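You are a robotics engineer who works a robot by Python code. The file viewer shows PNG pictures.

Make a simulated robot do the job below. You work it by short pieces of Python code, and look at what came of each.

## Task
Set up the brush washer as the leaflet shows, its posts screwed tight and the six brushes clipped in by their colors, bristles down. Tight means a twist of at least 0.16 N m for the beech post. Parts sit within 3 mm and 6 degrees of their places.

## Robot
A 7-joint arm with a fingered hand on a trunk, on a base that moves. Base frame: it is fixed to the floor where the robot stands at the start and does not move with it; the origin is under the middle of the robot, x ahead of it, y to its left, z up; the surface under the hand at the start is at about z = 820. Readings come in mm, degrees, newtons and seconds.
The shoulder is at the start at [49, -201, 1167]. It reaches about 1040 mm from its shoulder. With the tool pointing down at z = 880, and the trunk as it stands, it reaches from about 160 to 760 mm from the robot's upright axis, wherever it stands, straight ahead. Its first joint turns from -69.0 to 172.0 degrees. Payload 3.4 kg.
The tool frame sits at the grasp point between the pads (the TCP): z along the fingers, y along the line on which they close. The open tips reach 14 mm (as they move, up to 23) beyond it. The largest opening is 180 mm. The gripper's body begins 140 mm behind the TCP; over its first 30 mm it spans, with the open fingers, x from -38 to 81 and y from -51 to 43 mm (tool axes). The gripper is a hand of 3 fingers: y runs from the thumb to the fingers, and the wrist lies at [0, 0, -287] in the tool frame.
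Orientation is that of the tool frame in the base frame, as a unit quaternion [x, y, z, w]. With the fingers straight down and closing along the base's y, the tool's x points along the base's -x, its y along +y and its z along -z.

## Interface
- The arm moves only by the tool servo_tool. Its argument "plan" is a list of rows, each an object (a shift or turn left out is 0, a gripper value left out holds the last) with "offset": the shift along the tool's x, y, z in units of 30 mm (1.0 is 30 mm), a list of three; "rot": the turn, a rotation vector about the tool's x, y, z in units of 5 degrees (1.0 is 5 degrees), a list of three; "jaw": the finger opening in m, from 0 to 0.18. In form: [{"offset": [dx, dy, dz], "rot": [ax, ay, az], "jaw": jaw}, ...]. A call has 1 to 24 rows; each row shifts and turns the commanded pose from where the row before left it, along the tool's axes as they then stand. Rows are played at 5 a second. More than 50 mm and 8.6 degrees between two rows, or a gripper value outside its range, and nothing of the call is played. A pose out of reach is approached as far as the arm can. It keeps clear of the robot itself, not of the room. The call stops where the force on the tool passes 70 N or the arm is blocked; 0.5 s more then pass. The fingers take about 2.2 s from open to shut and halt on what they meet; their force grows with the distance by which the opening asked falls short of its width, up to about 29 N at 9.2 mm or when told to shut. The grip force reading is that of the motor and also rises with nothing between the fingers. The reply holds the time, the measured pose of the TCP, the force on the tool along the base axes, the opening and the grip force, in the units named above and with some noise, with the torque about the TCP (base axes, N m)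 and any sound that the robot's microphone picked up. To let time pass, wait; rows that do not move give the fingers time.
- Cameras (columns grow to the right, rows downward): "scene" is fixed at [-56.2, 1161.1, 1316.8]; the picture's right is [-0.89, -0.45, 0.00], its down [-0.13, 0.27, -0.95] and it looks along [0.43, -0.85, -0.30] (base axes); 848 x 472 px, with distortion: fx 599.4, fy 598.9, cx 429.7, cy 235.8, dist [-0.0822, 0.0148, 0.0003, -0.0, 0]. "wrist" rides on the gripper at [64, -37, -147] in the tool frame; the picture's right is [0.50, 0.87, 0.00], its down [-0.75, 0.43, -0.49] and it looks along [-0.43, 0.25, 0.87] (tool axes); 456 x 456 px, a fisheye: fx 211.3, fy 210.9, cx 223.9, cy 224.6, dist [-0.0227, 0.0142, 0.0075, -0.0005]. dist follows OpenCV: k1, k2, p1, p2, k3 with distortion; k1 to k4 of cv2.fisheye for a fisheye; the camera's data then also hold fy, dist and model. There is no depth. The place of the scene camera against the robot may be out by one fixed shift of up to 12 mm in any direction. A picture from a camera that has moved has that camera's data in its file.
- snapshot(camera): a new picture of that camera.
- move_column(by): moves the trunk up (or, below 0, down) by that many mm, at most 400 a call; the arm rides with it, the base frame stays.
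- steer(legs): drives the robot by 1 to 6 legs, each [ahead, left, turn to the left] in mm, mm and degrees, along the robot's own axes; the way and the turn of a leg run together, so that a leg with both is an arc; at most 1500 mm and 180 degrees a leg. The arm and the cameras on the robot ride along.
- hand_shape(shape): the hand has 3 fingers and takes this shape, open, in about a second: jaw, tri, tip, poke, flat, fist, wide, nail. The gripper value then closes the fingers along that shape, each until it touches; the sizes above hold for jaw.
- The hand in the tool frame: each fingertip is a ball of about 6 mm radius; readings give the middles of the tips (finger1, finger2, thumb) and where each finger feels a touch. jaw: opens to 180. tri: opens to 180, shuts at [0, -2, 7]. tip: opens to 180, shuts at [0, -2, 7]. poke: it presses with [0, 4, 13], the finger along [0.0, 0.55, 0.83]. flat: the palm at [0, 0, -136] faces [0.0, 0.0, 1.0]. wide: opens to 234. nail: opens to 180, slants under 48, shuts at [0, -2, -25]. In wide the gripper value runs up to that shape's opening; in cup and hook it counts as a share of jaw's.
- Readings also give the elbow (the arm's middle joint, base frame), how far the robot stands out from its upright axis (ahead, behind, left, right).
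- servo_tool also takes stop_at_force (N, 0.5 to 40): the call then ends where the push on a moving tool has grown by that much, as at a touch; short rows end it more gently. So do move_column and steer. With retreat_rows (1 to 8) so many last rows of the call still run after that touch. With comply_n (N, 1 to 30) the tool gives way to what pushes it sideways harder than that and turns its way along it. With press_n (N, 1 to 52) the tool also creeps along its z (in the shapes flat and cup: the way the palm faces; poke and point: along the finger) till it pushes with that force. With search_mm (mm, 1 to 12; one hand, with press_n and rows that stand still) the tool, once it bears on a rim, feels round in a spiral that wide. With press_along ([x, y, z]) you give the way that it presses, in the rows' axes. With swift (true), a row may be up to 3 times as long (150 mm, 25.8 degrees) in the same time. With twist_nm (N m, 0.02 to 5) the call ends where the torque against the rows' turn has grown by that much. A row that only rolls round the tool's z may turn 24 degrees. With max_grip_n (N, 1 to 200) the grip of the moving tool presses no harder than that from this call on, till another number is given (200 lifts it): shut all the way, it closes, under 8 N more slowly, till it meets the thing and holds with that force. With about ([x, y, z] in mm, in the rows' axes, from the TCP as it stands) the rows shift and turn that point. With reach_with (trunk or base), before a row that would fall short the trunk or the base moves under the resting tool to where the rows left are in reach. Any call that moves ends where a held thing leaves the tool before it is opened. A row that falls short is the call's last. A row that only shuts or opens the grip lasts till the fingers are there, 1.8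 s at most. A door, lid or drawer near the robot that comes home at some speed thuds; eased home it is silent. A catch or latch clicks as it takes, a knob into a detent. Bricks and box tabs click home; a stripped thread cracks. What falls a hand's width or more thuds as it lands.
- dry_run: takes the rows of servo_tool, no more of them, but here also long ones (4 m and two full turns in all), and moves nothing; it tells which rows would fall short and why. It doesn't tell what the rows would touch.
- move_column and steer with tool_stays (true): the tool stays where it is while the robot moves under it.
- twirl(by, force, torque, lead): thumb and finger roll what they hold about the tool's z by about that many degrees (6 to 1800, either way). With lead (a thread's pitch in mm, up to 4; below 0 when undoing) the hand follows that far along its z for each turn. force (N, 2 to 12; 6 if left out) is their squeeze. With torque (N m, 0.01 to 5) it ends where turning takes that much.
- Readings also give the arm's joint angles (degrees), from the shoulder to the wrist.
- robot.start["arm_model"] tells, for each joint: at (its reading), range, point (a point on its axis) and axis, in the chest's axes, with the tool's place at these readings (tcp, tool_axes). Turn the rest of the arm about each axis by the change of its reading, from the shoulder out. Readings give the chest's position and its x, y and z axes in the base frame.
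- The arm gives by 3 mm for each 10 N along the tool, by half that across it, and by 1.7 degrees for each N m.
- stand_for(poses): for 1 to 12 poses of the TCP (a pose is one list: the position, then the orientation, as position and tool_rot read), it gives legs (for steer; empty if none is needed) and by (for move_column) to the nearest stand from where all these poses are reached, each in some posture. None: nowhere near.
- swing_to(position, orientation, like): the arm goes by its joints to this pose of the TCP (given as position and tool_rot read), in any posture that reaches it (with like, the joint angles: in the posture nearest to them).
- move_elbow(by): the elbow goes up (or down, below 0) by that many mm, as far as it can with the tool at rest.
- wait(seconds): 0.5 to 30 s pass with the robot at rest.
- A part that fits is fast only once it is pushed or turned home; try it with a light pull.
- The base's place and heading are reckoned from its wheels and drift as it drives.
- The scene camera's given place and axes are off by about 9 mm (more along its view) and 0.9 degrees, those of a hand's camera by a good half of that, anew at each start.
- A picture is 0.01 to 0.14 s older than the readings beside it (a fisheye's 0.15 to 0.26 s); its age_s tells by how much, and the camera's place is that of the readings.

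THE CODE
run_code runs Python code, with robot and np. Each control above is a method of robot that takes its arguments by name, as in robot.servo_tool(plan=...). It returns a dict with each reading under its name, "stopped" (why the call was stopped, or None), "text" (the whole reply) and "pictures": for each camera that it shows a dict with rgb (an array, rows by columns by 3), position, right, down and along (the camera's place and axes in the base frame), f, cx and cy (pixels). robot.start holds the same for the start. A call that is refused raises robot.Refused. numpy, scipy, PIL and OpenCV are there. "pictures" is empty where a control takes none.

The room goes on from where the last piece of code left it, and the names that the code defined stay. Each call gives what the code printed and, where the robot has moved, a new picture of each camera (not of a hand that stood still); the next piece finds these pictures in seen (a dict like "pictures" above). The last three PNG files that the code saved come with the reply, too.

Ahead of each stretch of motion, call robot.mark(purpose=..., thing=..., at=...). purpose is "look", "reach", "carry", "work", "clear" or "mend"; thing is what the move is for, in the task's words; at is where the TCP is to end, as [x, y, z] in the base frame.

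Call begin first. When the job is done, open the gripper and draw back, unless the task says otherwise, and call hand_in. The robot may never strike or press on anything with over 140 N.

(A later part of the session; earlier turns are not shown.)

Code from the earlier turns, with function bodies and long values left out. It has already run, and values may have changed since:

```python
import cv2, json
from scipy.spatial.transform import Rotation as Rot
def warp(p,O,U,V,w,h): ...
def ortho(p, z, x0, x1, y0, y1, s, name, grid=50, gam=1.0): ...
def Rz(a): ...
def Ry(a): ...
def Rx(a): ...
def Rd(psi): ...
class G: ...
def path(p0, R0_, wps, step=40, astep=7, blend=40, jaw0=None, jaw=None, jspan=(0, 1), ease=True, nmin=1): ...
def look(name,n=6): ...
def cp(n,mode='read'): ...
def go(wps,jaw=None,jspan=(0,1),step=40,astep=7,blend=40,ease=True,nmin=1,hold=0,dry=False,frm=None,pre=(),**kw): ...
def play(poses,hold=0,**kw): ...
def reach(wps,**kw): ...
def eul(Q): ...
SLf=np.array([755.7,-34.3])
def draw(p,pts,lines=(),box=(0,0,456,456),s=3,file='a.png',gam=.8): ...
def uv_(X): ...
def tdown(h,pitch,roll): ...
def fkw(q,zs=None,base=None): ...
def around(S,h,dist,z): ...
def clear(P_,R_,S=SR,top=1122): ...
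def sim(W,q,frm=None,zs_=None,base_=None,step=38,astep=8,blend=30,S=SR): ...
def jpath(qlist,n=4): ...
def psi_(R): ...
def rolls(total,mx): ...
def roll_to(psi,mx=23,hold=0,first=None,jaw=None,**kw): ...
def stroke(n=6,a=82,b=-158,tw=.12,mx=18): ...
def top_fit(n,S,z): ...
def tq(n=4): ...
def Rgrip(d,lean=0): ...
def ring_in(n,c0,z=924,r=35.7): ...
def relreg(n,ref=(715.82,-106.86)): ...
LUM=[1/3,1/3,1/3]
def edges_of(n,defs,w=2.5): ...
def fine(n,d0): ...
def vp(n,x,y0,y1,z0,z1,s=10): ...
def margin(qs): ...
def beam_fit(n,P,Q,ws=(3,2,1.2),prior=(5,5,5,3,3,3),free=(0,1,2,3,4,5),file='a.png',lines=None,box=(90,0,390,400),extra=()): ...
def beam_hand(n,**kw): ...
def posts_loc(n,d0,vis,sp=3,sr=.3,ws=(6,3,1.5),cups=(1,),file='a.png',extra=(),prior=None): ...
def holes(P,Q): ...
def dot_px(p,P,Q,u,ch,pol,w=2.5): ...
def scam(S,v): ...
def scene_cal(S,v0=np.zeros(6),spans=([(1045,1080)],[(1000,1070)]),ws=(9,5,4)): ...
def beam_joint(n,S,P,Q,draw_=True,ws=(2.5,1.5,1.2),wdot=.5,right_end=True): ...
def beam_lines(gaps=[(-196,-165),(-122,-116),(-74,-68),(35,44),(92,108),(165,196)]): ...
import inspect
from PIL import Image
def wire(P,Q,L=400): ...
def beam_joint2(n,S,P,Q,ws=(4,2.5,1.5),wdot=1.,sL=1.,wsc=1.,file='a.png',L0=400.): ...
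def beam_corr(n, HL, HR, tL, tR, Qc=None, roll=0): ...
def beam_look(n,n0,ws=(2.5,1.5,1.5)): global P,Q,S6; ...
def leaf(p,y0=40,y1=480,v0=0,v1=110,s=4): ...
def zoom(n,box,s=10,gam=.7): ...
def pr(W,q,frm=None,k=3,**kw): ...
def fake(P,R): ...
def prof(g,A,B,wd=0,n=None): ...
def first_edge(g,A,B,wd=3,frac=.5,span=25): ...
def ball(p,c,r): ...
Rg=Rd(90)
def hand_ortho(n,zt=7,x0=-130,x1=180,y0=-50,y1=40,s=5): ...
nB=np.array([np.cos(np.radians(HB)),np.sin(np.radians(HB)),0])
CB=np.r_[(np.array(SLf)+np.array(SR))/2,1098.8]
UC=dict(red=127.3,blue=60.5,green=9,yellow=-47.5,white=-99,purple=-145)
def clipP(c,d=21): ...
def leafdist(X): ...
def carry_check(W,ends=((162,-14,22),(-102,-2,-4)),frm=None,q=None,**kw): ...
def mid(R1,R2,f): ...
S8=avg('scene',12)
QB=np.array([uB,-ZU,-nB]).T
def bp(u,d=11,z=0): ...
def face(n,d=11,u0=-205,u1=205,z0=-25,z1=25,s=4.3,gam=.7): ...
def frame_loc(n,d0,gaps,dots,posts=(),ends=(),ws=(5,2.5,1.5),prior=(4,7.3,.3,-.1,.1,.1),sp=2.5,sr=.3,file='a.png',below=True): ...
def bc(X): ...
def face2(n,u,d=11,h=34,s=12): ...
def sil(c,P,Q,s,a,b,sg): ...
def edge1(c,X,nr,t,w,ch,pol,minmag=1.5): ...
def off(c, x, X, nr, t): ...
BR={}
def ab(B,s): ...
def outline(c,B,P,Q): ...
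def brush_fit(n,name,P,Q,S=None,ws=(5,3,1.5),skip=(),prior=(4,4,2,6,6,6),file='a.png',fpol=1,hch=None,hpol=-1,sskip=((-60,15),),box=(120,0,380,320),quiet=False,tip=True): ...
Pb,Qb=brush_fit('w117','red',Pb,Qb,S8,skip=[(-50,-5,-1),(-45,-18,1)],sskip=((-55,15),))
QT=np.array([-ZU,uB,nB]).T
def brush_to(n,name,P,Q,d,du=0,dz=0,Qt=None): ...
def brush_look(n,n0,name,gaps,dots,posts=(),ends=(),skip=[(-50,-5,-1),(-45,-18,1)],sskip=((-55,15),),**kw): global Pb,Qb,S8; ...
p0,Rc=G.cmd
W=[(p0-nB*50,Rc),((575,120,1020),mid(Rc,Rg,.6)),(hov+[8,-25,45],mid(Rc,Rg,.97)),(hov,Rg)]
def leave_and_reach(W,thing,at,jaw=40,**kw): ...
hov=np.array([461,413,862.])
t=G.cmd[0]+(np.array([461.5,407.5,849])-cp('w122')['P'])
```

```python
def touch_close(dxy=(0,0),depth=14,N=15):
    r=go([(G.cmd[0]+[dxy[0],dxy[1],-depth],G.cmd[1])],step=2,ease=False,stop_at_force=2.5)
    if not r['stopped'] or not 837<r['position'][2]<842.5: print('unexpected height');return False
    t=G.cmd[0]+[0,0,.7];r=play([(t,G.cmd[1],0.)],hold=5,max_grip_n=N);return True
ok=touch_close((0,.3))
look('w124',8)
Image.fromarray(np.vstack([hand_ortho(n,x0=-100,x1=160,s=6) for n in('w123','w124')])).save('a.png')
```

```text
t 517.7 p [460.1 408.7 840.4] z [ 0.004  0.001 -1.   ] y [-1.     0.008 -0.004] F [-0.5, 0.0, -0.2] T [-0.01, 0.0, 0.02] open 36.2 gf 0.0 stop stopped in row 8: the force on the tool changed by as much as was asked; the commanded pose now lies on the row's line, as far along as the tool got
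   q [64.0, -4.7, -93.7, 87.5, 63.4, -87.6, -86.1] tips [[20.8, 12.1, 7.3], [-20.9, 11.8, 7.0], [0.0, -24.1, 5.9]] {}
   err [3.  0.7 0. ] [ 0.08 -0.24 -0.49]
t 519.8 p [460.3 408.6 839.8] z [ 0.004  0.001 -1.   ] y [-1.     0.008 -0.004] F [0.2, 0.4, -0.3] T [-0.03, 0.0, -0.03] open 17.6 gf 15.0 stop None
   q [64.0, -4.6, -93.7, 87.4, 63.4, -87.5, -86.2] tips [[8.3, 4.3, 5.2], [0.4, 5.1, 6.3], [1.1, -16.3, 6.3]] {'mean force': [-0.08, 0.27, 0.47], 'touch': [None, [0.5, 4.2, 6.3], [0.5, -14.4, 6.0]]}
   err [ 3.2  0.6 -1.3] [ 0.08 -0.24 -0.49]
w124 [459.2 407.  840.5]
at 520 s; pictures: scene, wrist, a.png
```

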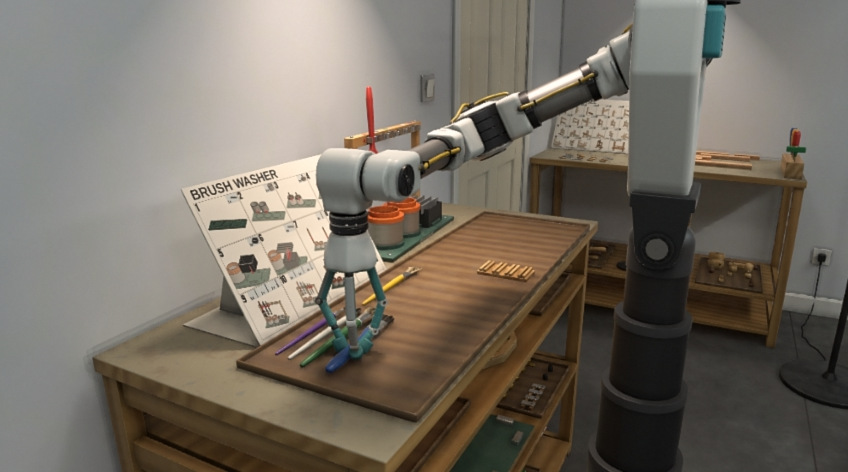

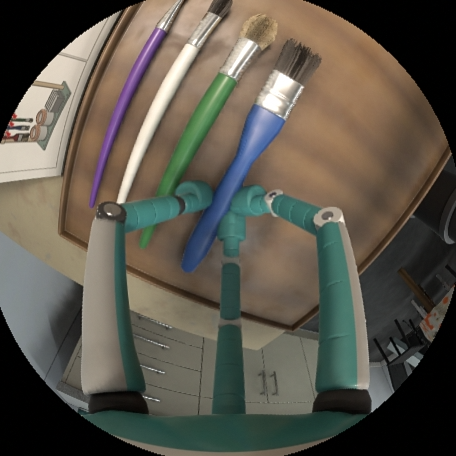

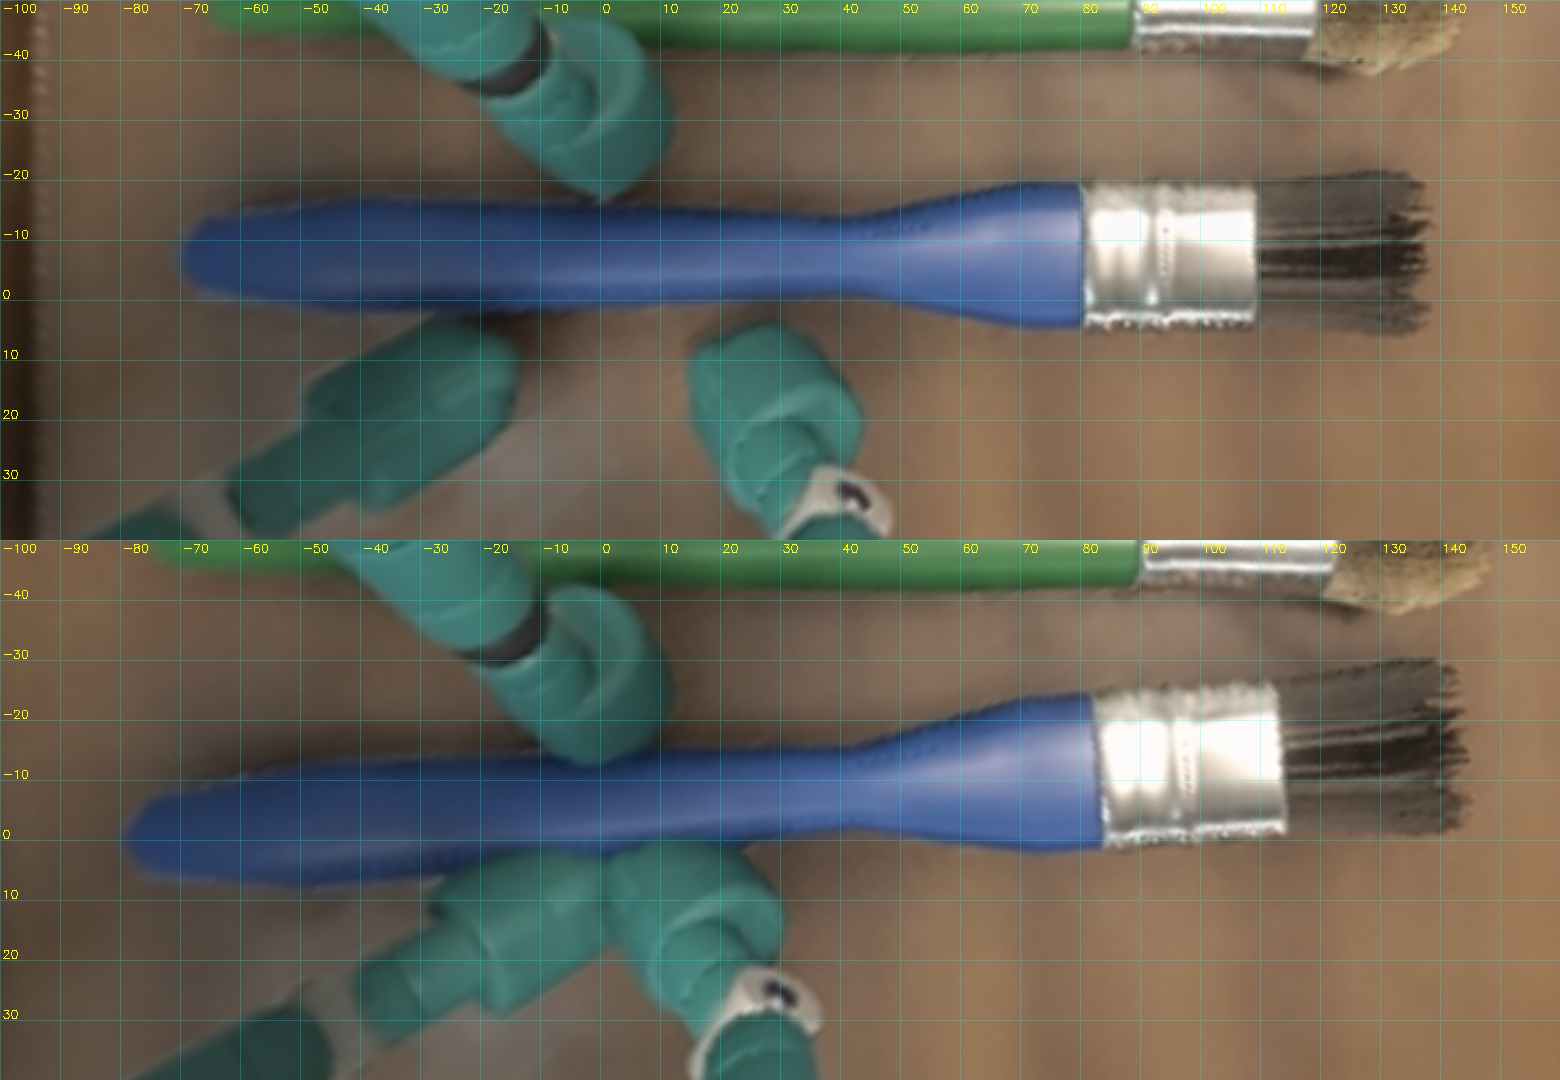

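```python
def profile(n,P0,Q0,ss,a0f,bf,ch,pol=-1,w=3):
    p=cp(n);rows=[]
    for s in ss:
        a0=a0f(s);b0=bf(s);o=[]
        for sg in(1,-1):
            X,nr=sil(p,P0,Q0,s,a0,b0,sg);x=edge1(p,X,nr,Q0[:,0],w,ch,pol)
            o.append(np.nan if x is None else a0+off(p,x,X,nr,Q0[:,0]))
        rows.append((s,*o))
    return np.array(rows)
def along(n,P0,Q0,s0,zz,ch,pol,ys=(0,),w=4):
    p=cp(n);o=[]
    for y in ys:
        X=P0+Q0@[s0,y,zz];x=edge1(p,X,Q0[:,0],Q0[:,1],w,ch,pol);o.append(np.nan if x is None else s0+off(p,x,X,Q0[:,0],Q0[:,1]))
    return np.round(o,2)
np.set_printoptions(linewidth=200,suppress=True)
for n,P0 in[('w122',np.array([467.4,375.5,832.5])),('w123',np.array([466.5,376.7,832.5]))]:
    Q0=Rd(90)
    rows=profile(n,P0,Q0,list(range(-100,50,10))+[7,46],lambda s:np.interp(s,[-111,-100,-80,-50,7,40,50],[3,8,10,9.5,6.7,12.5,12.8]),lambda s:6,[-1,0,1])
    print(rows[:,0]);print(rows[:,1:].mean(1).round(2));print((rows[:,1]-rows[:,2]).round(1)/2)
    print(along(n,P0,Q0,50,-6,[-1,0,1],-1,(-6,0,6)),along(n,P0,Q0,80.5,-6,LUM,-1,(-6,0,6)),along(n,P0,Q0,-111,0,[-1,0,1],1))
robot.mark(purpose='carry',thing='blue brush',at=[735,-160,1130])
r=go([(G.cmd[0]+[0,0,28],Rg)],step=10,hold=2)
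look('w125',8)
Image.fromarray(np.vstack([hand_ortho(n,x0=-100,x1=160,s=6) for n in('w124','w125')])).save('a.png')
```

```text
[-100.  -90.  -80.  -70.  -60.  -50.  -40.  -30.  -20.  -10.    0.   10.   20.   30.   40.    7.   46.]
[ 7.5   8.75 10.1  10.03  9.47  9.65  9.26  8.82  8.08  7.49  7.29  6.78  9.13 10.99 12.85  6.75 12.88]
[-0.5  -0.65 -0.5  -0.8  -0.4  -0.55 -0.05 -0.1  -0.15  0.05 -0.05  0.15  0.25  0.15  0.35  0.05  0.2 ]
[49.5 50.  49.7] [78.8 78.8 79.1] [-110.5]
[-100.  -90.  -80.  -70.  -60.  -50.  -40.  -30.  -20.  -10.    0.   10.   20.   30.   40.    7.   46.]
[ 7.4   8.8   9.95 10.03  9.67  9.6   9.21  8.77  8.38  7.69  7.09  6.88  8.98 11.09 12.75  6.8  12.73]
[-0.9  -0.6  -0.75 -0.7  -0.6  -0.6  -0.2  -0.45 -0.05 -0.15 -0.05  0.15  0.2   0.25  0.25  0.1   0.25]
[49.7 49.7 49.6] [78.9 78.9 79.4] [-110.2]
t 521.4 p [460.9 408.4 868.1] z [ 0.001  0.001 -1.   ] y [-1.     0.008 -0.001] F [0.2, -0.7, -0.1] T [0.04, -0.01, -0.01] open 17.6 gf 15.2 stop None
   q [65.7, -4.4, -91.8, 89.8, 65.1, -90.0, -85.2] tips [[7.3, 4.2, 4.9], [-1.1, 4.0, 6.2], [1.1, -16.3, 6.3]] {'mean force': [0.19, -0.14, -0.35], 'touch': [None, [0.3, 2.7, 6.0], [-0.5, -14.4, 5.9]]}
   err [ 3.8  0.4 -1. ] [ 0.08 -0.08 -0.49]
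w125 [460.5 408.  869.5]
at 521 s; pictures: scene, wrist, a.png
```

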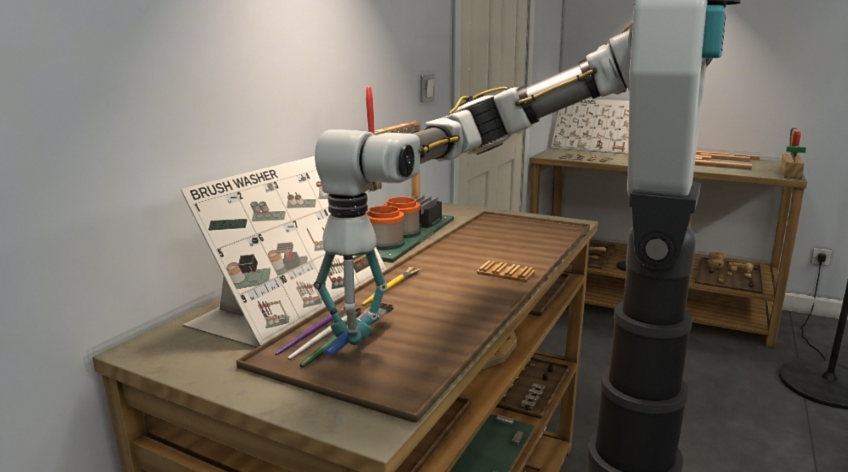

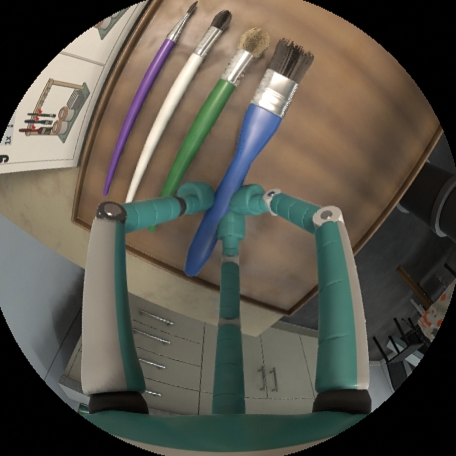

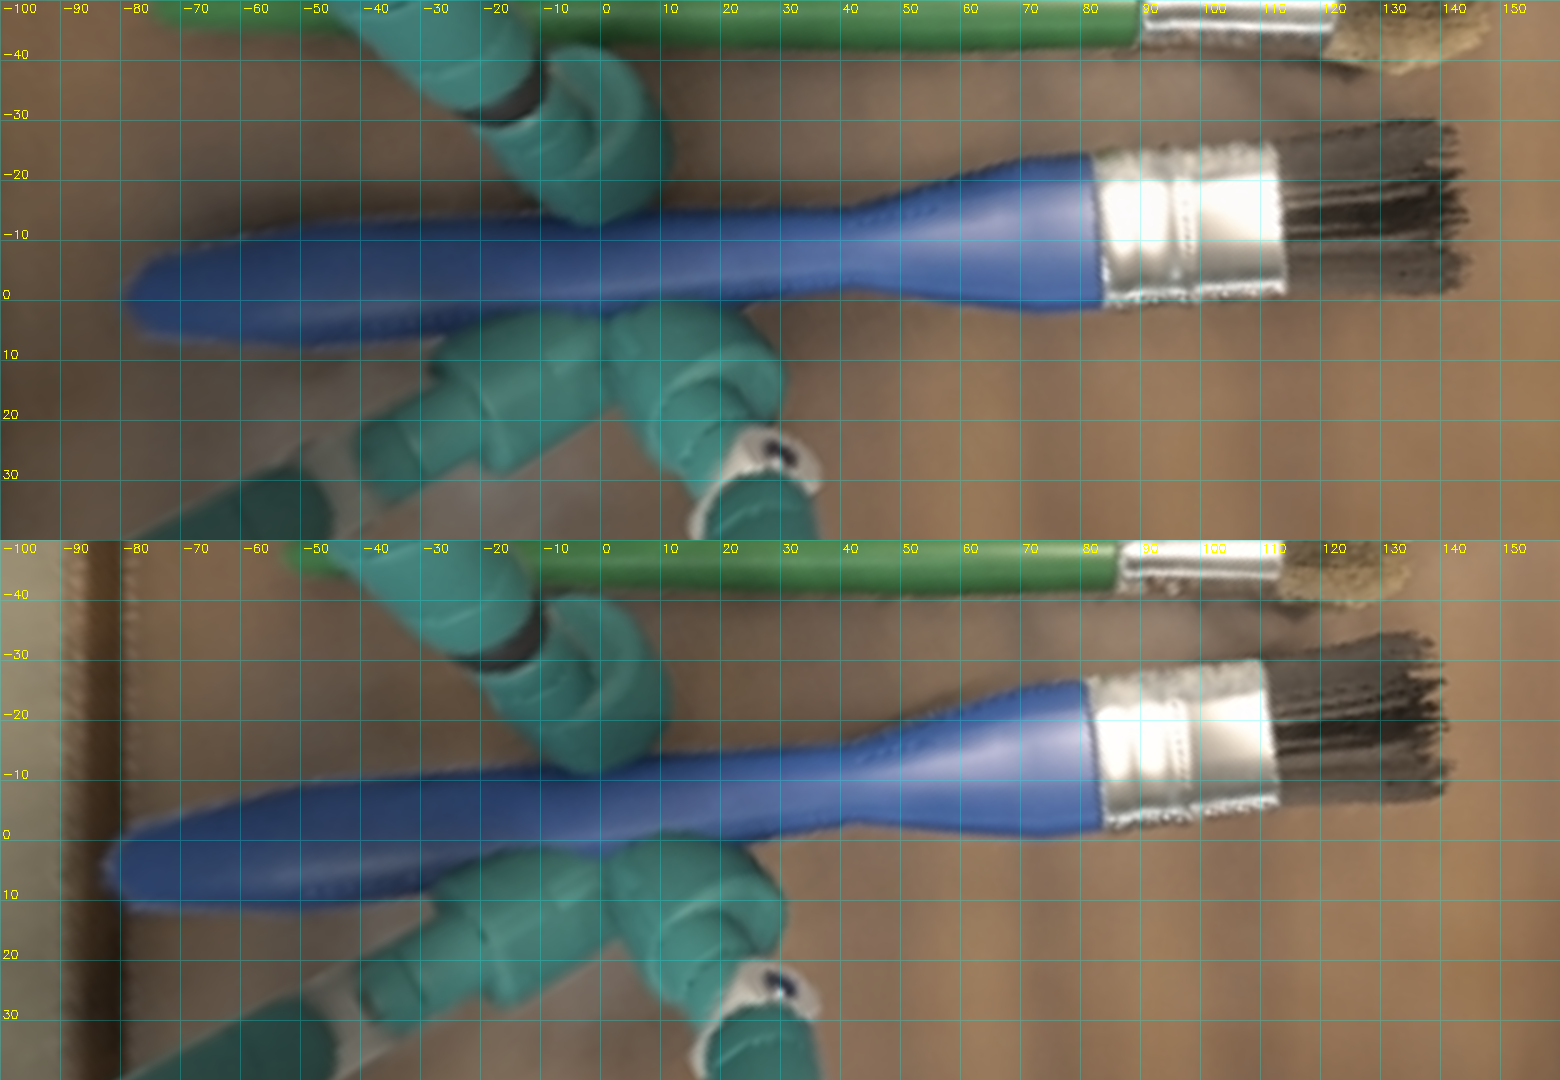

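```python
BR['blue']=dict(L=221,s=[-110.4,-106,-100,-90,-80,-70,-60,-50,-40,-30,-20,-10,0,7,10,20,30,40,50,80],a=[3,6,7.45,8.8,10,10,9.65,9.55,9.2,8.8,8.2,7.6,7.15,6.75,6.85,9.05,11.05,12.8,12.6,12.6],b=[3,4.5,5,5.5]+[6]*16,
   fer=(49.7,79.5),ch=[-1,0,1],use=[-98,-90,-82,-74,-66,-58,-50,-18,-12,-6,0,6,16,22,28,34,42,46],usef=[54,58,62,66,70,74,78])
p=cp('w125');Pb,Qb=brush_fit('w125','blue',p['P']+p['R']@[32,-9,8],p['R']@Rz(-6.5)@Ry(-2.5),None,skip=[(-50,-5,-1),(-62,-18,1),(50,90)])
def arrive(name,d,oP=None,oQ=None,D=(4,6.7,-.2),err=(-1.2,-1,1.5)):
    oP=G.oP if oP is None else oP;oQ=G.oQ if oQ is None else oQ
    R=QT@oQ.T;return bp(UC[name],d,0)-R@oP-np.array(D)-np.array(err),Rz(.4)@R
e=np.degrees(Rot.from_matrix(G.oQ).as_rotvec());oQ=Rot.from_rotvec(np.radians([e[0]*.7,e[1]*.5,e[2]])).as_matrix()
pre,Rp2=arrive('blue',52,oQ=oQ);print(pre,eul(Rp2))
W=[((490,330,965),mid(Rg,Rp2,.15)),((570,80,1050),mid(Rg,Rp2,.5)),((660,-140,1128),mid(Rg,Rp2,.92)),(pre,Rp2)]
carry_check(W,ends=((142,-20,14),(-80,4,3)),step=38,astep=7);print(reach(W))
```

```text
w125 blue in hand [32.6 -8.4  6.7] [-1.2 -2.8 -6.2] | du,d,dz [ 554.4  256.3 -236.9] roll,pitch,tilt [-72.7  67.1 -67.9] bias [0.04 0.   0.   0.  ] n 37 med 0.09
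[ 703.81256768 -163.94958943 1131.00350622] [103.1   83.61 106.76]
[462. 396. 884.] [479. 254. 866.] [461. 476. 884.] leaf [165, 143, 166] [ 66.  -1. -91.  94.  64. -90. -83.]
[472. 373. 912.] [481. 231. 887.] [475. 453. 916.] leaf [169, 148, 168] [ 67.   5. -89. 103.  62. -90. -79.]
[482. 350. 940.] [485. 210. 907.] [488. 430. 949.] leaf [175, 155, 174] [ 67.  10. -87. 110.  60. -90. -75.]
[491. 325. 964.] [489. 187. 923.] [502. 403. 978.] leaf [179, 160, 177] [ 67.  16. -85. 116.  58. -89. -72.]
[502. 293. 978.] [493. 158. 928.] [516. 369. 997.] leaf [177, 158, 174] [ 66.  22. -83. 122.  54. -87. -70.]
[513. 259. 989.] [499. 128. 931.] [ 531.  333. 1014.] leaf [173, 155, 171] [ 65.  29. -82. 127.  50. -85. -68.]
[ 524.  225. 1001.] [506.  99. 934.] [ 544.  297. 1031.] leaf [170, 151, 168] [ 63.  35. -80. 131.  46. -81. -67.]
[ 534.  191. 1012.] [513.  71. 937.] [ 557.  259. 1047.] leaf [167, 146, 165] [ 60.  42. -79. 134.  42. -77. -65.]
[ 545.  158. 1024.] [521.  43. 940.] [ 570.  222. 1064.] leaf [163, 141, 163] [ 58.  48. -76. 137.  38. -72. -64.]
[ 556.  124. 1035.] [529.  16. 943.] [ 582.  184. 1081.] leaf [160, 137, 161] [ 54.  55. -74. 138.  35. -67. -63.]
[ 567.   90. 1046.] [539.  -9. 946.] [ 594.  146. 1097.] leaf [157, 138, 159] [ 51.  61. -72. 139.  31. -60. -60.]
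[ 579.   59. 1057.] [550. -32. 949.] [ 606.  109. 1113.] leaf [152, 140, 157] [ 47.  66. -69. 138.  26. -53. -56.]
[ 591.   29. 1068.] [563. -51. 952.] [ 618.   73. 1129.] leaf [148, 143, 155] [ 41.  70. -66. 137.  18. -46. -48.]
[ 603.   -0. 1078.] [578. -70. 955.] [ 629.   37. 1144.] leaf [148, 149, 154] [ 35.  73. -62. 134.   9. -39. -39.]
[ 615.  -30. 1089.] [593. -89. 959.] [ 640.    0. 1159.] leaf [154, 157, 157] [ 28.  75. -57. 131.  -2. -34. -27.]
[ 627.  -60. 1100.] [ 610. -108.  965.] [ 650.  -36. 1173.] leaf [166, 167, 170] [ 21.  76. -50. 127. -14. -30. -14.]
[ 639.  -90. 1110.] [ 627. -126.  971.] [ 658.  -73. 1186.] leaf [182, 179, 190] [ 13.  75. -42. 123. -25. -27.  -0.]
[ 652. -119. 1121.] [ 646. -145.  979.] [ 667. -110. 1199.] leaf [201, 193, 216] [  6.  73. -33. 119. -34. -26.  10.]
[ 671. -144. 1128.] [ 673. -159.  985.] [ 682. -142. 1207.] leaf [214, 202, 237] [  4.  68. -28. 114. -40. -25.  15.]
[ 693. -158. 1130.] [ 701. -165.  987.] [ 700. -160. 1210.] leaf [218, 206, 247] [  6.  62. -27. 110. -42. -25.  16.]
[ 704. -164. 1131.] [ 714. -168.  987.] [ 709. -168. 1211.] leaf [220, 208, 252] [  7.  59. -26. 107. -44. -25.  17.]
err 0.26 [70. 19. 55.  5. 99. 25. 87.]
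True
at 521 s; pictures: scene, wrist, a.png
```

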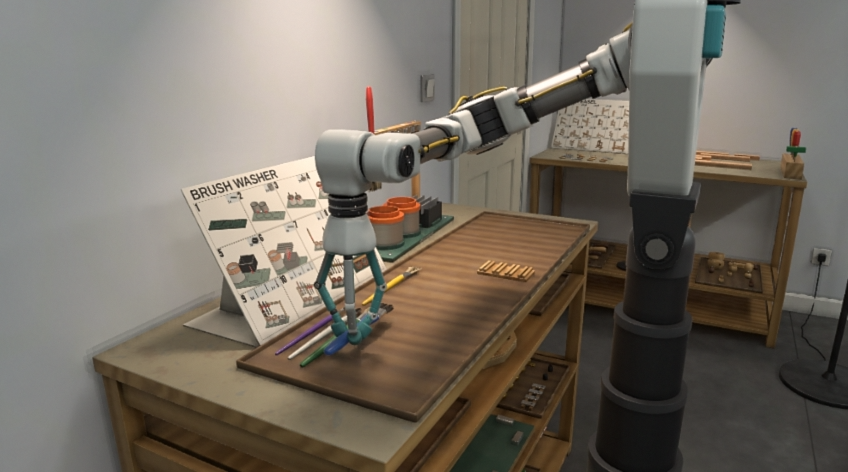

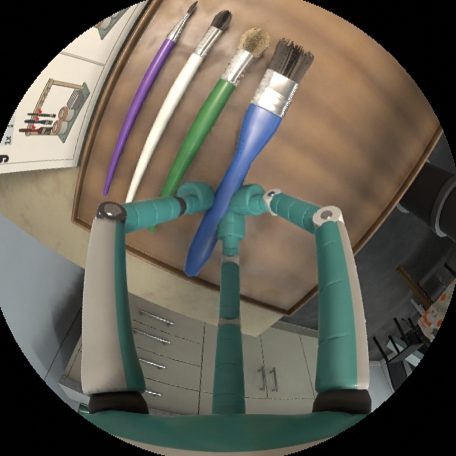

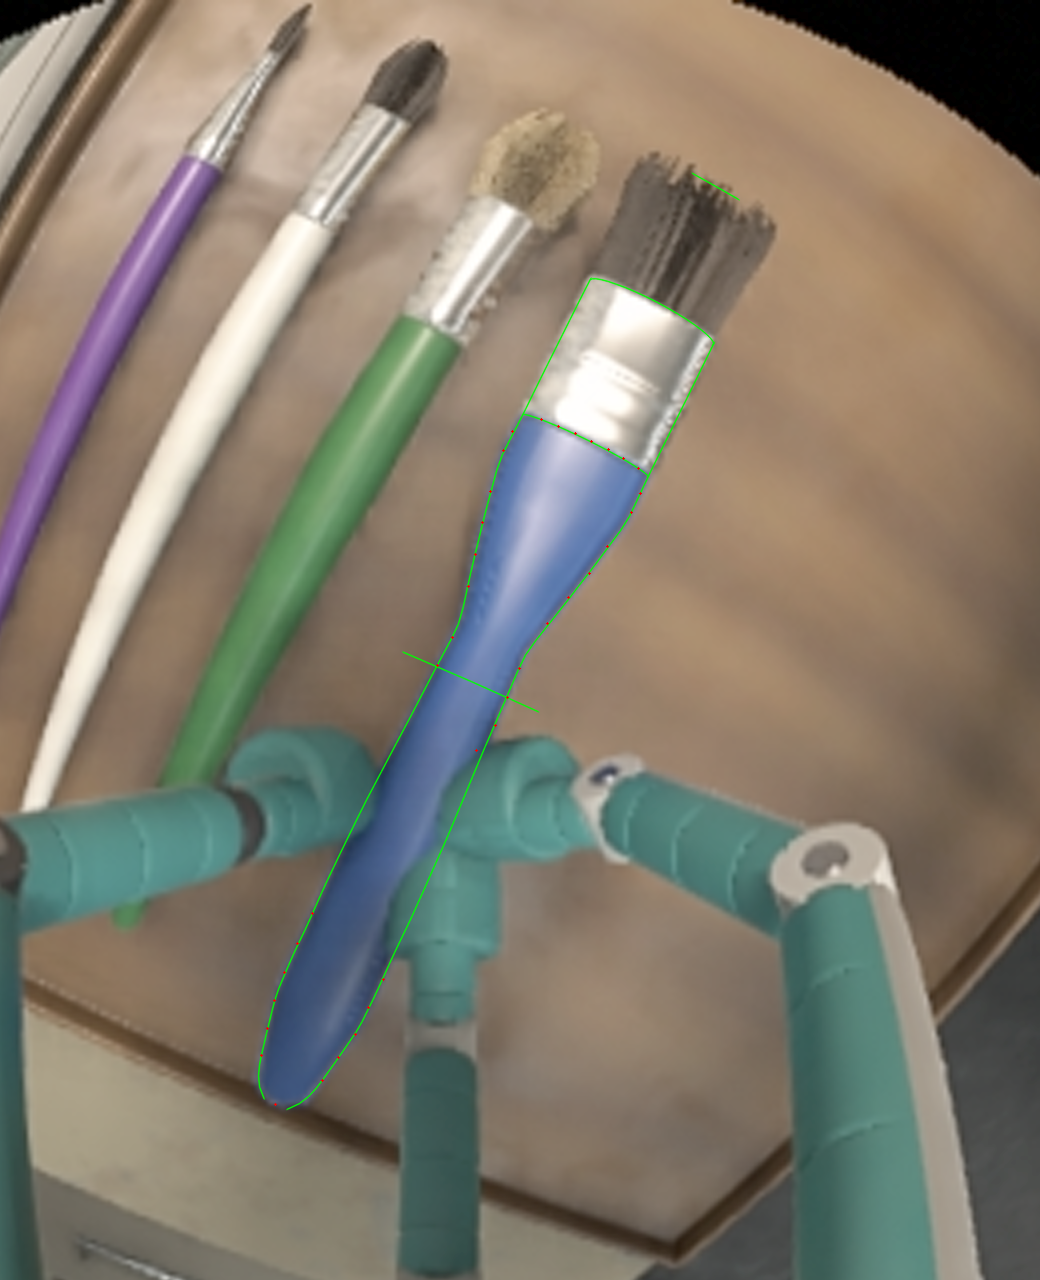

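```python
W=[((492,330,962),mid(Rg,Rp2,.15)),((585,80,1045),mid(Rg,Rp2,.5)),((662,-140,1128),mid(Rg,Rp2,.92)),(pre,Rp2)]
assert reach(W)
r=go(W,step=36,astep=6.5,hold=4)
G.oQ=oQ
BLUE=dict(gaps=[(-74,-66),(-22,-10),(30,38),(92,104),(155,170)],dots=['yellow','white','green'],posts=[(SLf,[(1000,1075)])],ends=(),skip=[(-50,-5,-1),(-62,-18,1)])
brush_look('w126','w121','blue',**BLUE)
draw(cp('w126'),G.pts,wire(CB,QB),s=3,file='b.png');
```

```text
t 527.6 p [ 701.4 -164.5 1130.7] z [ 0.998  0.057 -0.024] y [-0.054  0.992  0.112] F [-0.4, 0.8, -0.1] T [0.04, 0.01, 0.0] open 16.9 gf 15.1 stop None
   q [6.1, 58.2, -24.8, 109.5, -41.3, -26.3, 13.0] tips [[4.6, 3.0, 3.8], [-2.3, 3.5, 5.9], [-0.3, -18.2, 5.9]] {'mean force': [0.42, -0.05, -0.21], 'touch': [None, [-0.7, 1.2, 5.2], [0.5, -14.9, 6.3]]}
   err [-2.4 -0.6 -0.3] [ 0.23 -0.07 -0.5 ]
w126 [ 701.4 -163.3 1128.7]
w126 D [ 4.62  5.66  0.24 -0.02  0.06  0.18 -0.03  0.1 ] 14 14 3 med 0.15 dots [ 0.02 -0.11  0.03 -0.04 -0.1   0.1 ]
w126 blue in hand [31.2 -7.3  6.1] [-6.7  1.8 -2.3] | du,d,dz [ 0.7 53.  -0.8] roll,pitch,tilt [-6.   2.8  4.3] bias [-0.16  0.14 -0.3   0.6 ] n 73 med 0.1
at 528 s; pictures: scene, wrist, a.png, b.png
```

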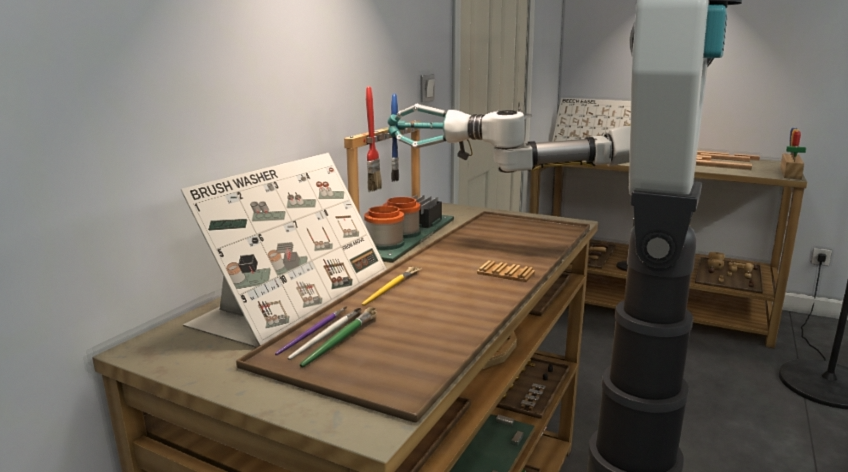

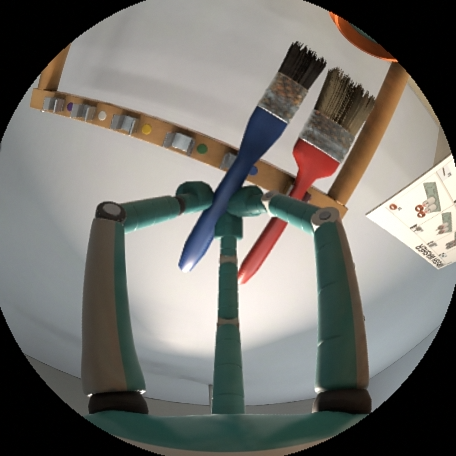

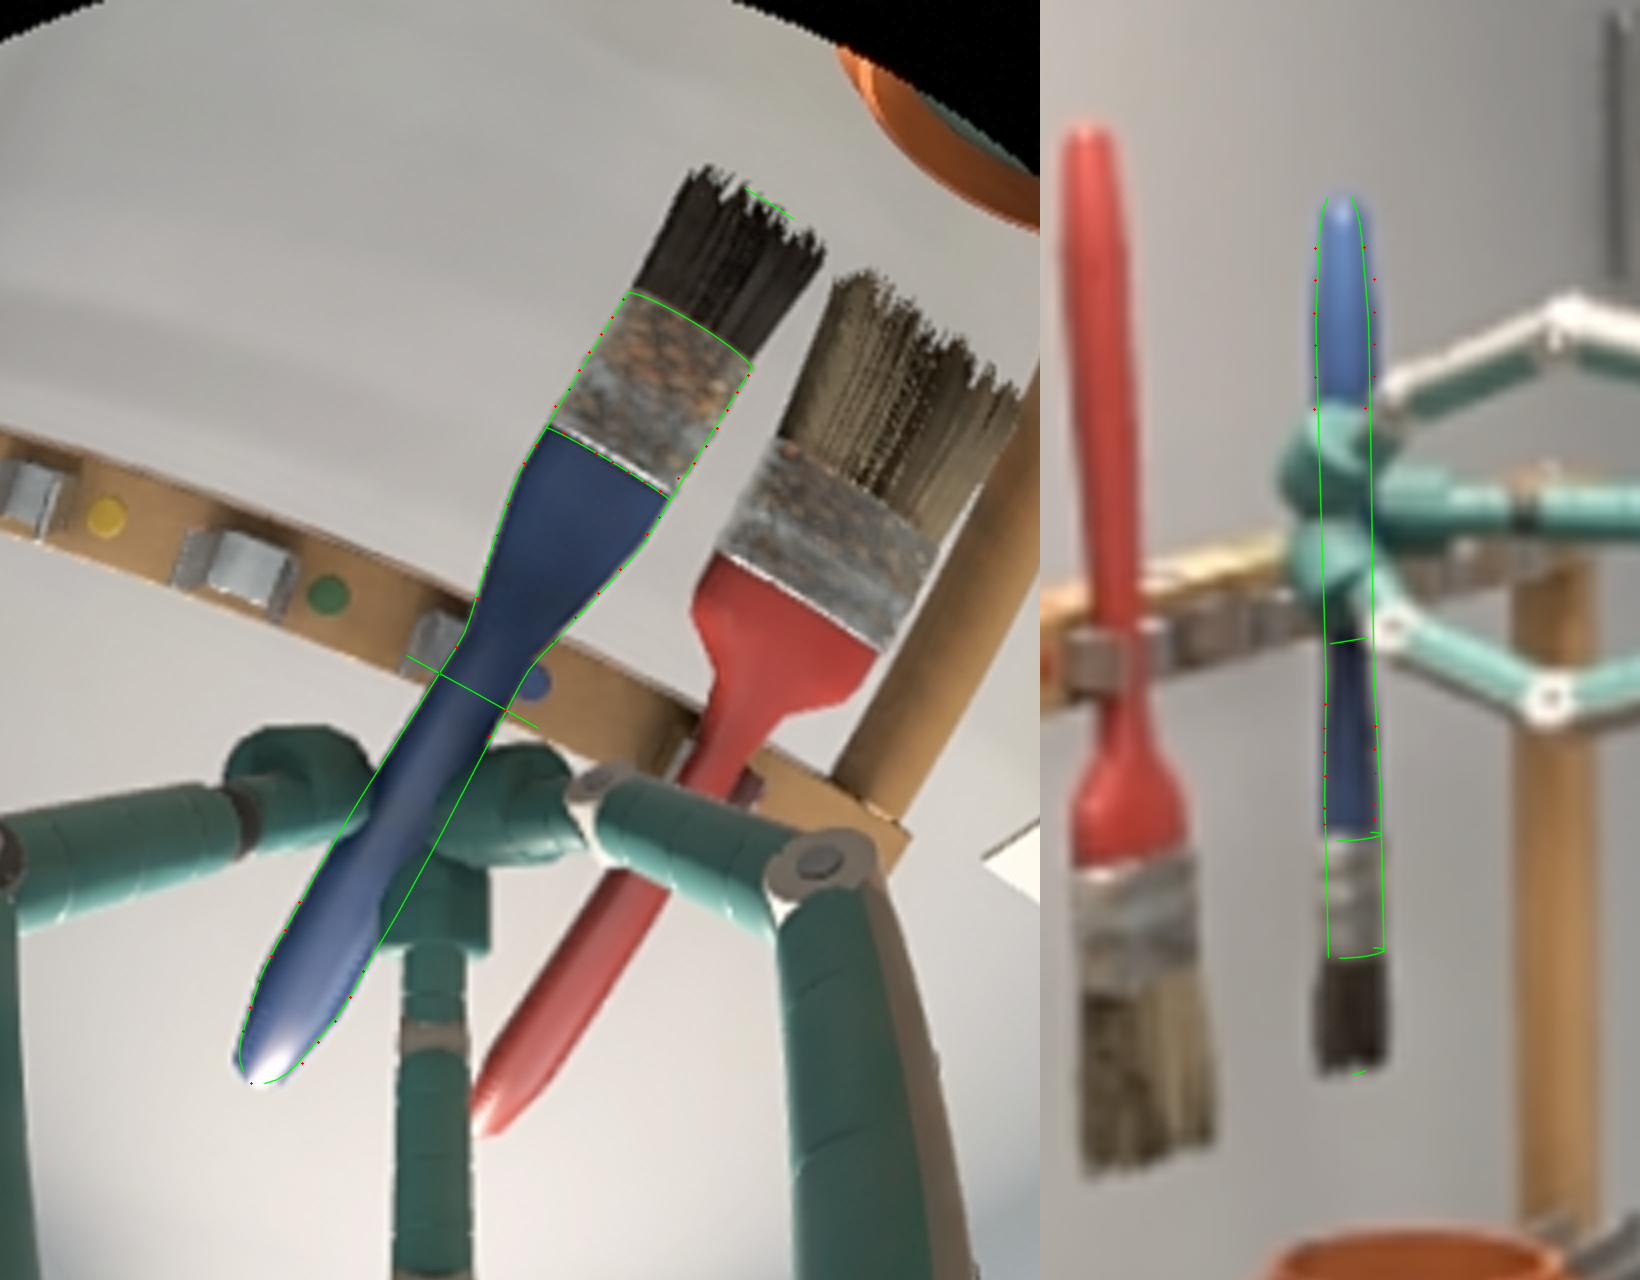

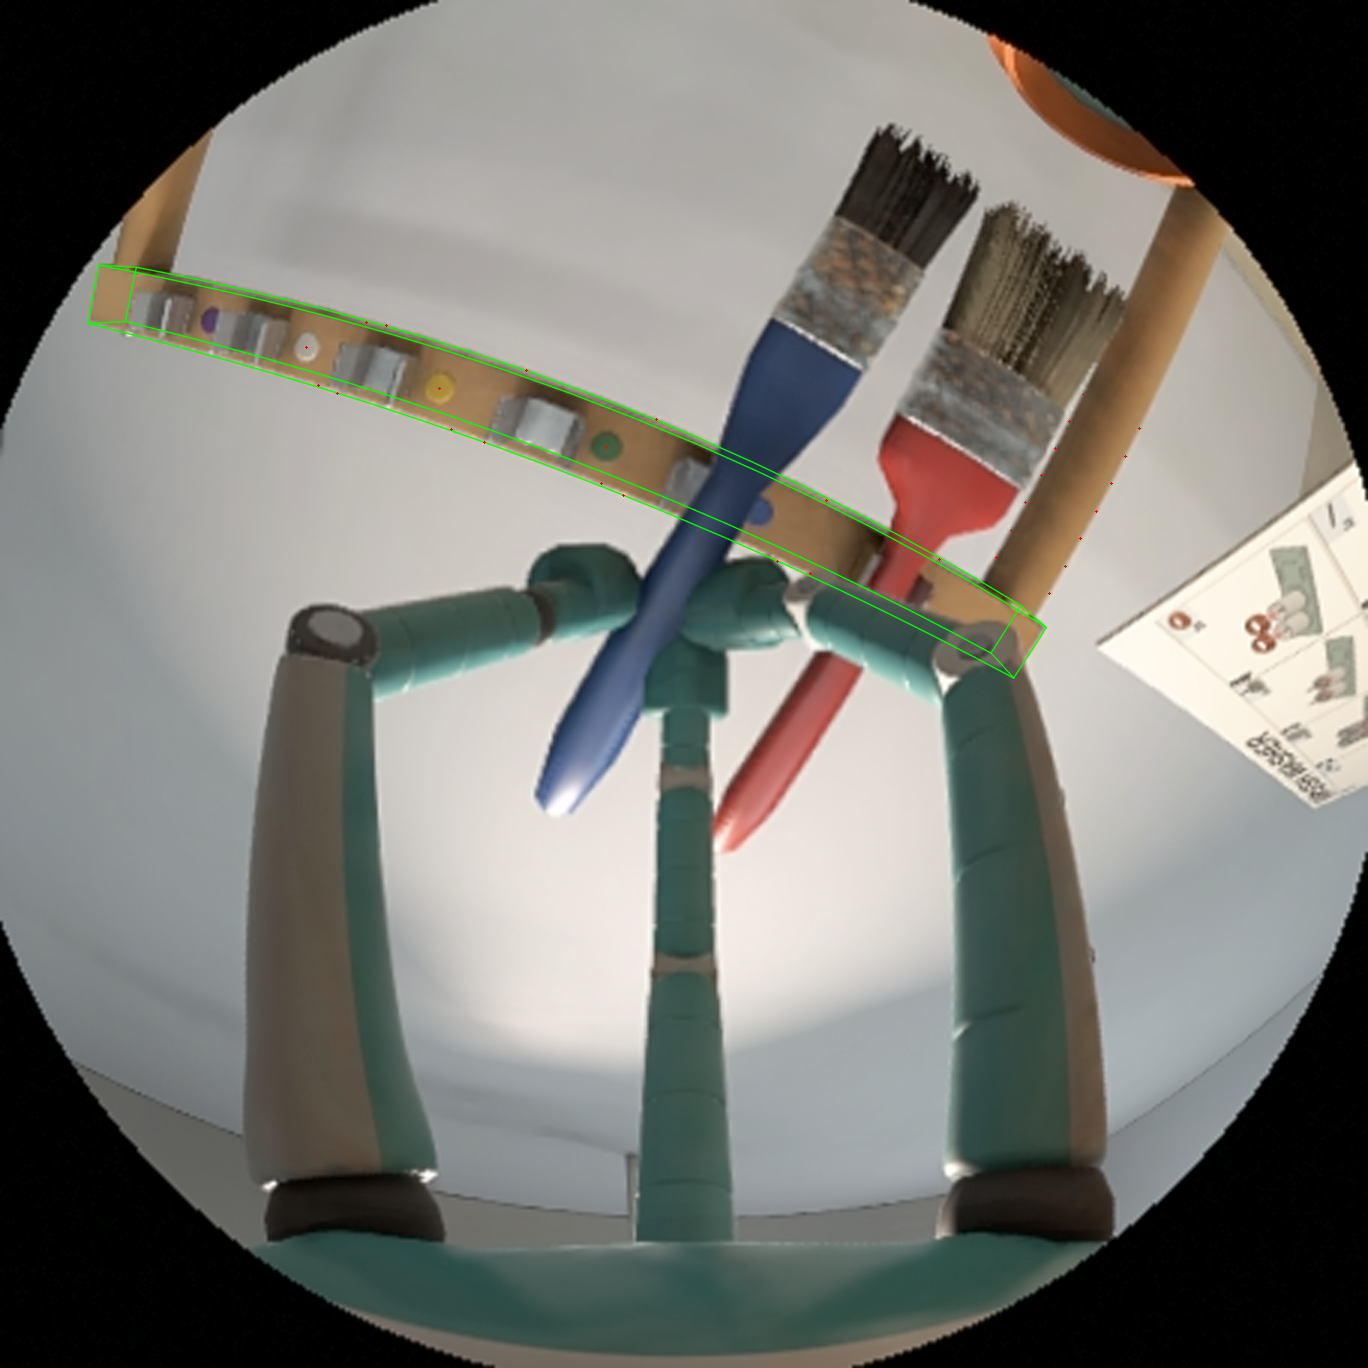

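```python
def head(n,P,Q,zz=-6,x0=35,x1=120,hw=20,s=16,gam=.7):
    im=warp(cp(n),P+Q@[x0,-hw,zz],Q[:,0]/s,Q[:,1]/s,int((x1-x0)*s),int(2*hw*s));im=(255*(np.clip(im,0,255)/255.)**gam).astype(np.uint8).copy()
    for x in(50,80): cv2.line(im,(int((x-x0)*s),0),(int((x-x0)*s),60),(0,255,0),1);cv2.line(im,(int((x-x0)*s),im.shape[0]-60),(int((x-x0)*s),im.shape[0]),(0,255,0),1)
    cv2.line(im,(0,hw*s),(60,hw*s),(0,255,0),1);return im
P3,Q3=brush_fit('w123','blue',np.array([466.5,376.7,832.5]),Rd(90),None,skip=[(50,90)],file=None,prior=(4,4,2,.1,6,6))
Q6=Qb@Rx(6.7);P6,Q6=brush_fit('w126','blue',Pb,Q6,S8,skip=BLUE['skip'],file=None,prior=(4,4,2,.1,6,6))
Image.fromarray(np.vstack([head('w123',P3,Q3),head('w126',P6,Q6)])).save('a.png')
ys=np.linspace(-9,9,13)
for n,P_,Q_ in[('w123',P3,Q3),('w126',P6,Q6)]:
    for s0,ch,pol in[(49.7,LUM,1),(49.7,[-1,0,1],-1),(79.5,LUM,-1)]:
        v=along(n,P_,Q_,s0,-6,ch,pol,ys,w=2.5);m=~np.isnan(v);print(n,s0,v,'skew',np.degrees(np.polyfit(ys[m],v[m],2)[1]).round(2))
    print('cam',(Q_.T@(cp(n)['position']-P_)).round(1))
```

```text
w123 blue in hand [31.5 -5.4 17.3] [-0.2  0.   0. ] | du,d,dz [ 555.7  258.9 -266.2] roll,pitch,tilt [-65.9  71.3 -65.8] bias [0.07 0.   0.   0.  ] n 44 med 0.08
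w126 blue in hand [31.1 -7.3  5.6] [-0.   0.6 -2.2] | du,d,dz [ 0.7 53.6 -0.7] roll,pitch,tilt [0.7 2.  4.2] bias [-0.09  0.31 -0.63  0.58] n 71 med 0.15
w123 49.7 [49.7 50.5 50.4 50.5 50.2 51.9 52.1 49.8 49.7 49.7 49.8 49.9 49.8] skew -2.16
w123 49.7 [49.4 49.7 49.9 49.9 49.7 49.9 49.9 49.7 49.8 49.6 49.6 49.5 49.3] skew -0.78
w123 79.5 [79.  78.9 78.9 78.9 78.8 78.9 79.  79.  79.2 79.4 79.4 79.3 78.8] skew 1.09
cam [  31.6  -31.2 -164. ]
w126 49.7 [50.1 50.1 50.1 50.1 50.  50.  50.  50.  50.  50.1 50.1 50.1 50.1] skew 0.0
w126 49.7 [49.8 49.8 49.8 49.8 49.7 49.7 49.8 49.6 49.6 49.6 49.7 49.8 49.8] skew -0.27
w126 79.5 [79.8 80.  80.1 80.1 80.1 80.1 80.  80.  80.1 80.2 80.1 80.  79.9] skew 0.17
cam [  34.6  -28.5 -151.8]
at 528 s; pictures: a.png
```

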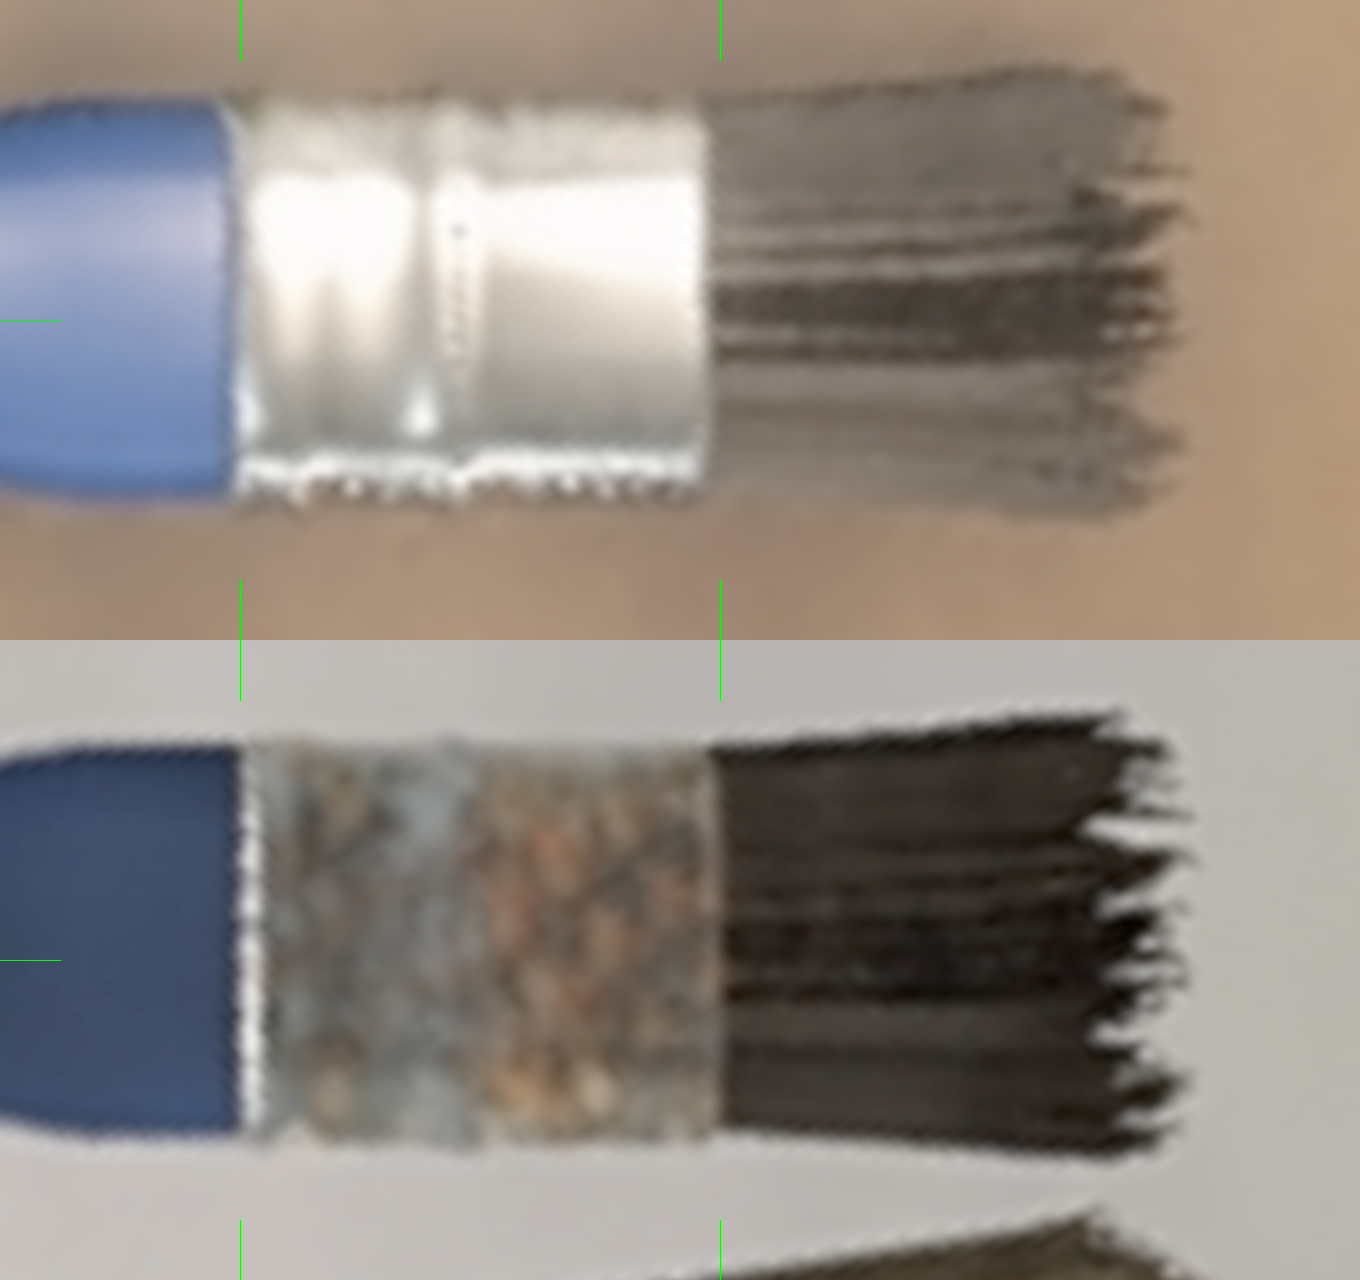

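```python
src=inspect.getsource(brush_fit)
src=src.replace("        if tip:\n","""        if a>10 or B.get('bot'):
            a2,b2=ab(B,B['fer'][1])
            for y in np.linspace(-.75,.75,15):
                Xl=np.array([B['fer'][1]+.5,y*a2,-b2]);u=edge1(p,P+Q@Xl,Q[:,0],Q[:,1],min(w,2.5),LUM,-1,minmag=4)
                if u is not None: O.append((p,u,'b',Xl,0))
        if tip:
""").replace("x=np.zeros(10)","x=np.zeros(11)").replace("x[6:]/[.25,.25,1,1.5]","x[6:]/[.25,.25,1,1.5,.5]").replace("                elif k=='e':","                elif k=='b': r.append((off(c,u,P1+Q1@s,Q1[:,0],Q1[:,1])-x[10])*1.5)\n                elif k=='e':").replace("prior=(4,4,2,6,6,6)","prior=(4,4,2,3,6,6)")
BFSRC=src;exec(src,globals())
Pb,Qb=brush_fit('w126','blue',P6,Q6,S8,skip=BLUE['skip'],file=None)
t,R=brush_to('w126','blue',Pb,Qb,35,dz=.6,Qt=QT@Ry(-1));print(t-G.cmd[0])
assert reach([(t,R)])
r=go([(t,R)],step=8,astep=2.5,hold=4,stop_at_force=4)
BLUE['skip']=[(-50,-5,-1),(-62,-18,1),(-12,12)]
brush_look('w127','w126','blue',**BLUE)
```

```text
w126 blue in hand [31.1 -7.3  5.5] [-1.3  0.8 -2.2] | du,d,dz [ 0.7 53.6 -0.7] roll,pitch,tilt [-0.5  2.1  4.2] bias [-0.15  0.27 -0.56  0.69  0.01] n 86 med 0.12
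[16.79100404  2.89455965  0.62849831]
t 529.9 p [ 718.7 -161.  1131.5] z [0.998 0.046 0.031] y [-0.047  0.998  0.037] F [-1.0, -0.2, 0.0] T [0.02, 0.01, -0.01] open 17.7 gf 15.0 stop None
   q [8.1, 53.0, -23.9, 104.9, -48.5, -23.7, 11.5] tips [[4.6, 3.0, 3.8], [-2.3, 3.5, 5.9], [-0.3, -18.2, 5.9]] {'mean force': [-0.09, -0.07, -0.12], 'touch': [None, [-1.0, 2.3, 6.0], [0.2, -15.4, 6.1]]}
   err [-1.9  0.1 -0.1] [ 0.12 -0.04 -0.52]
w127 [ 718.8 -159.8 1129.6]
w127 D [ 4.1   6.33  0.06 -0.08  0.01  0.2  -0.02 -0.13] 16 12 3 med 0.11 dots [-0.09 -0.56  0.09 -0.76  0.05 -0.22]
w127 blue in hand [30.8 -6.8  4.7] [-0.7  1.4 -0.6] | du,d,dz [ 1.7 35.8  1. ] roll,pitch,tilt [ 0.5 -0.4  1.4] bias [-0.18  0.31 -0.39  1.71 -0.02] n 84 med 0.13
at 530 s; pictures: scene, wrist, a.png
```

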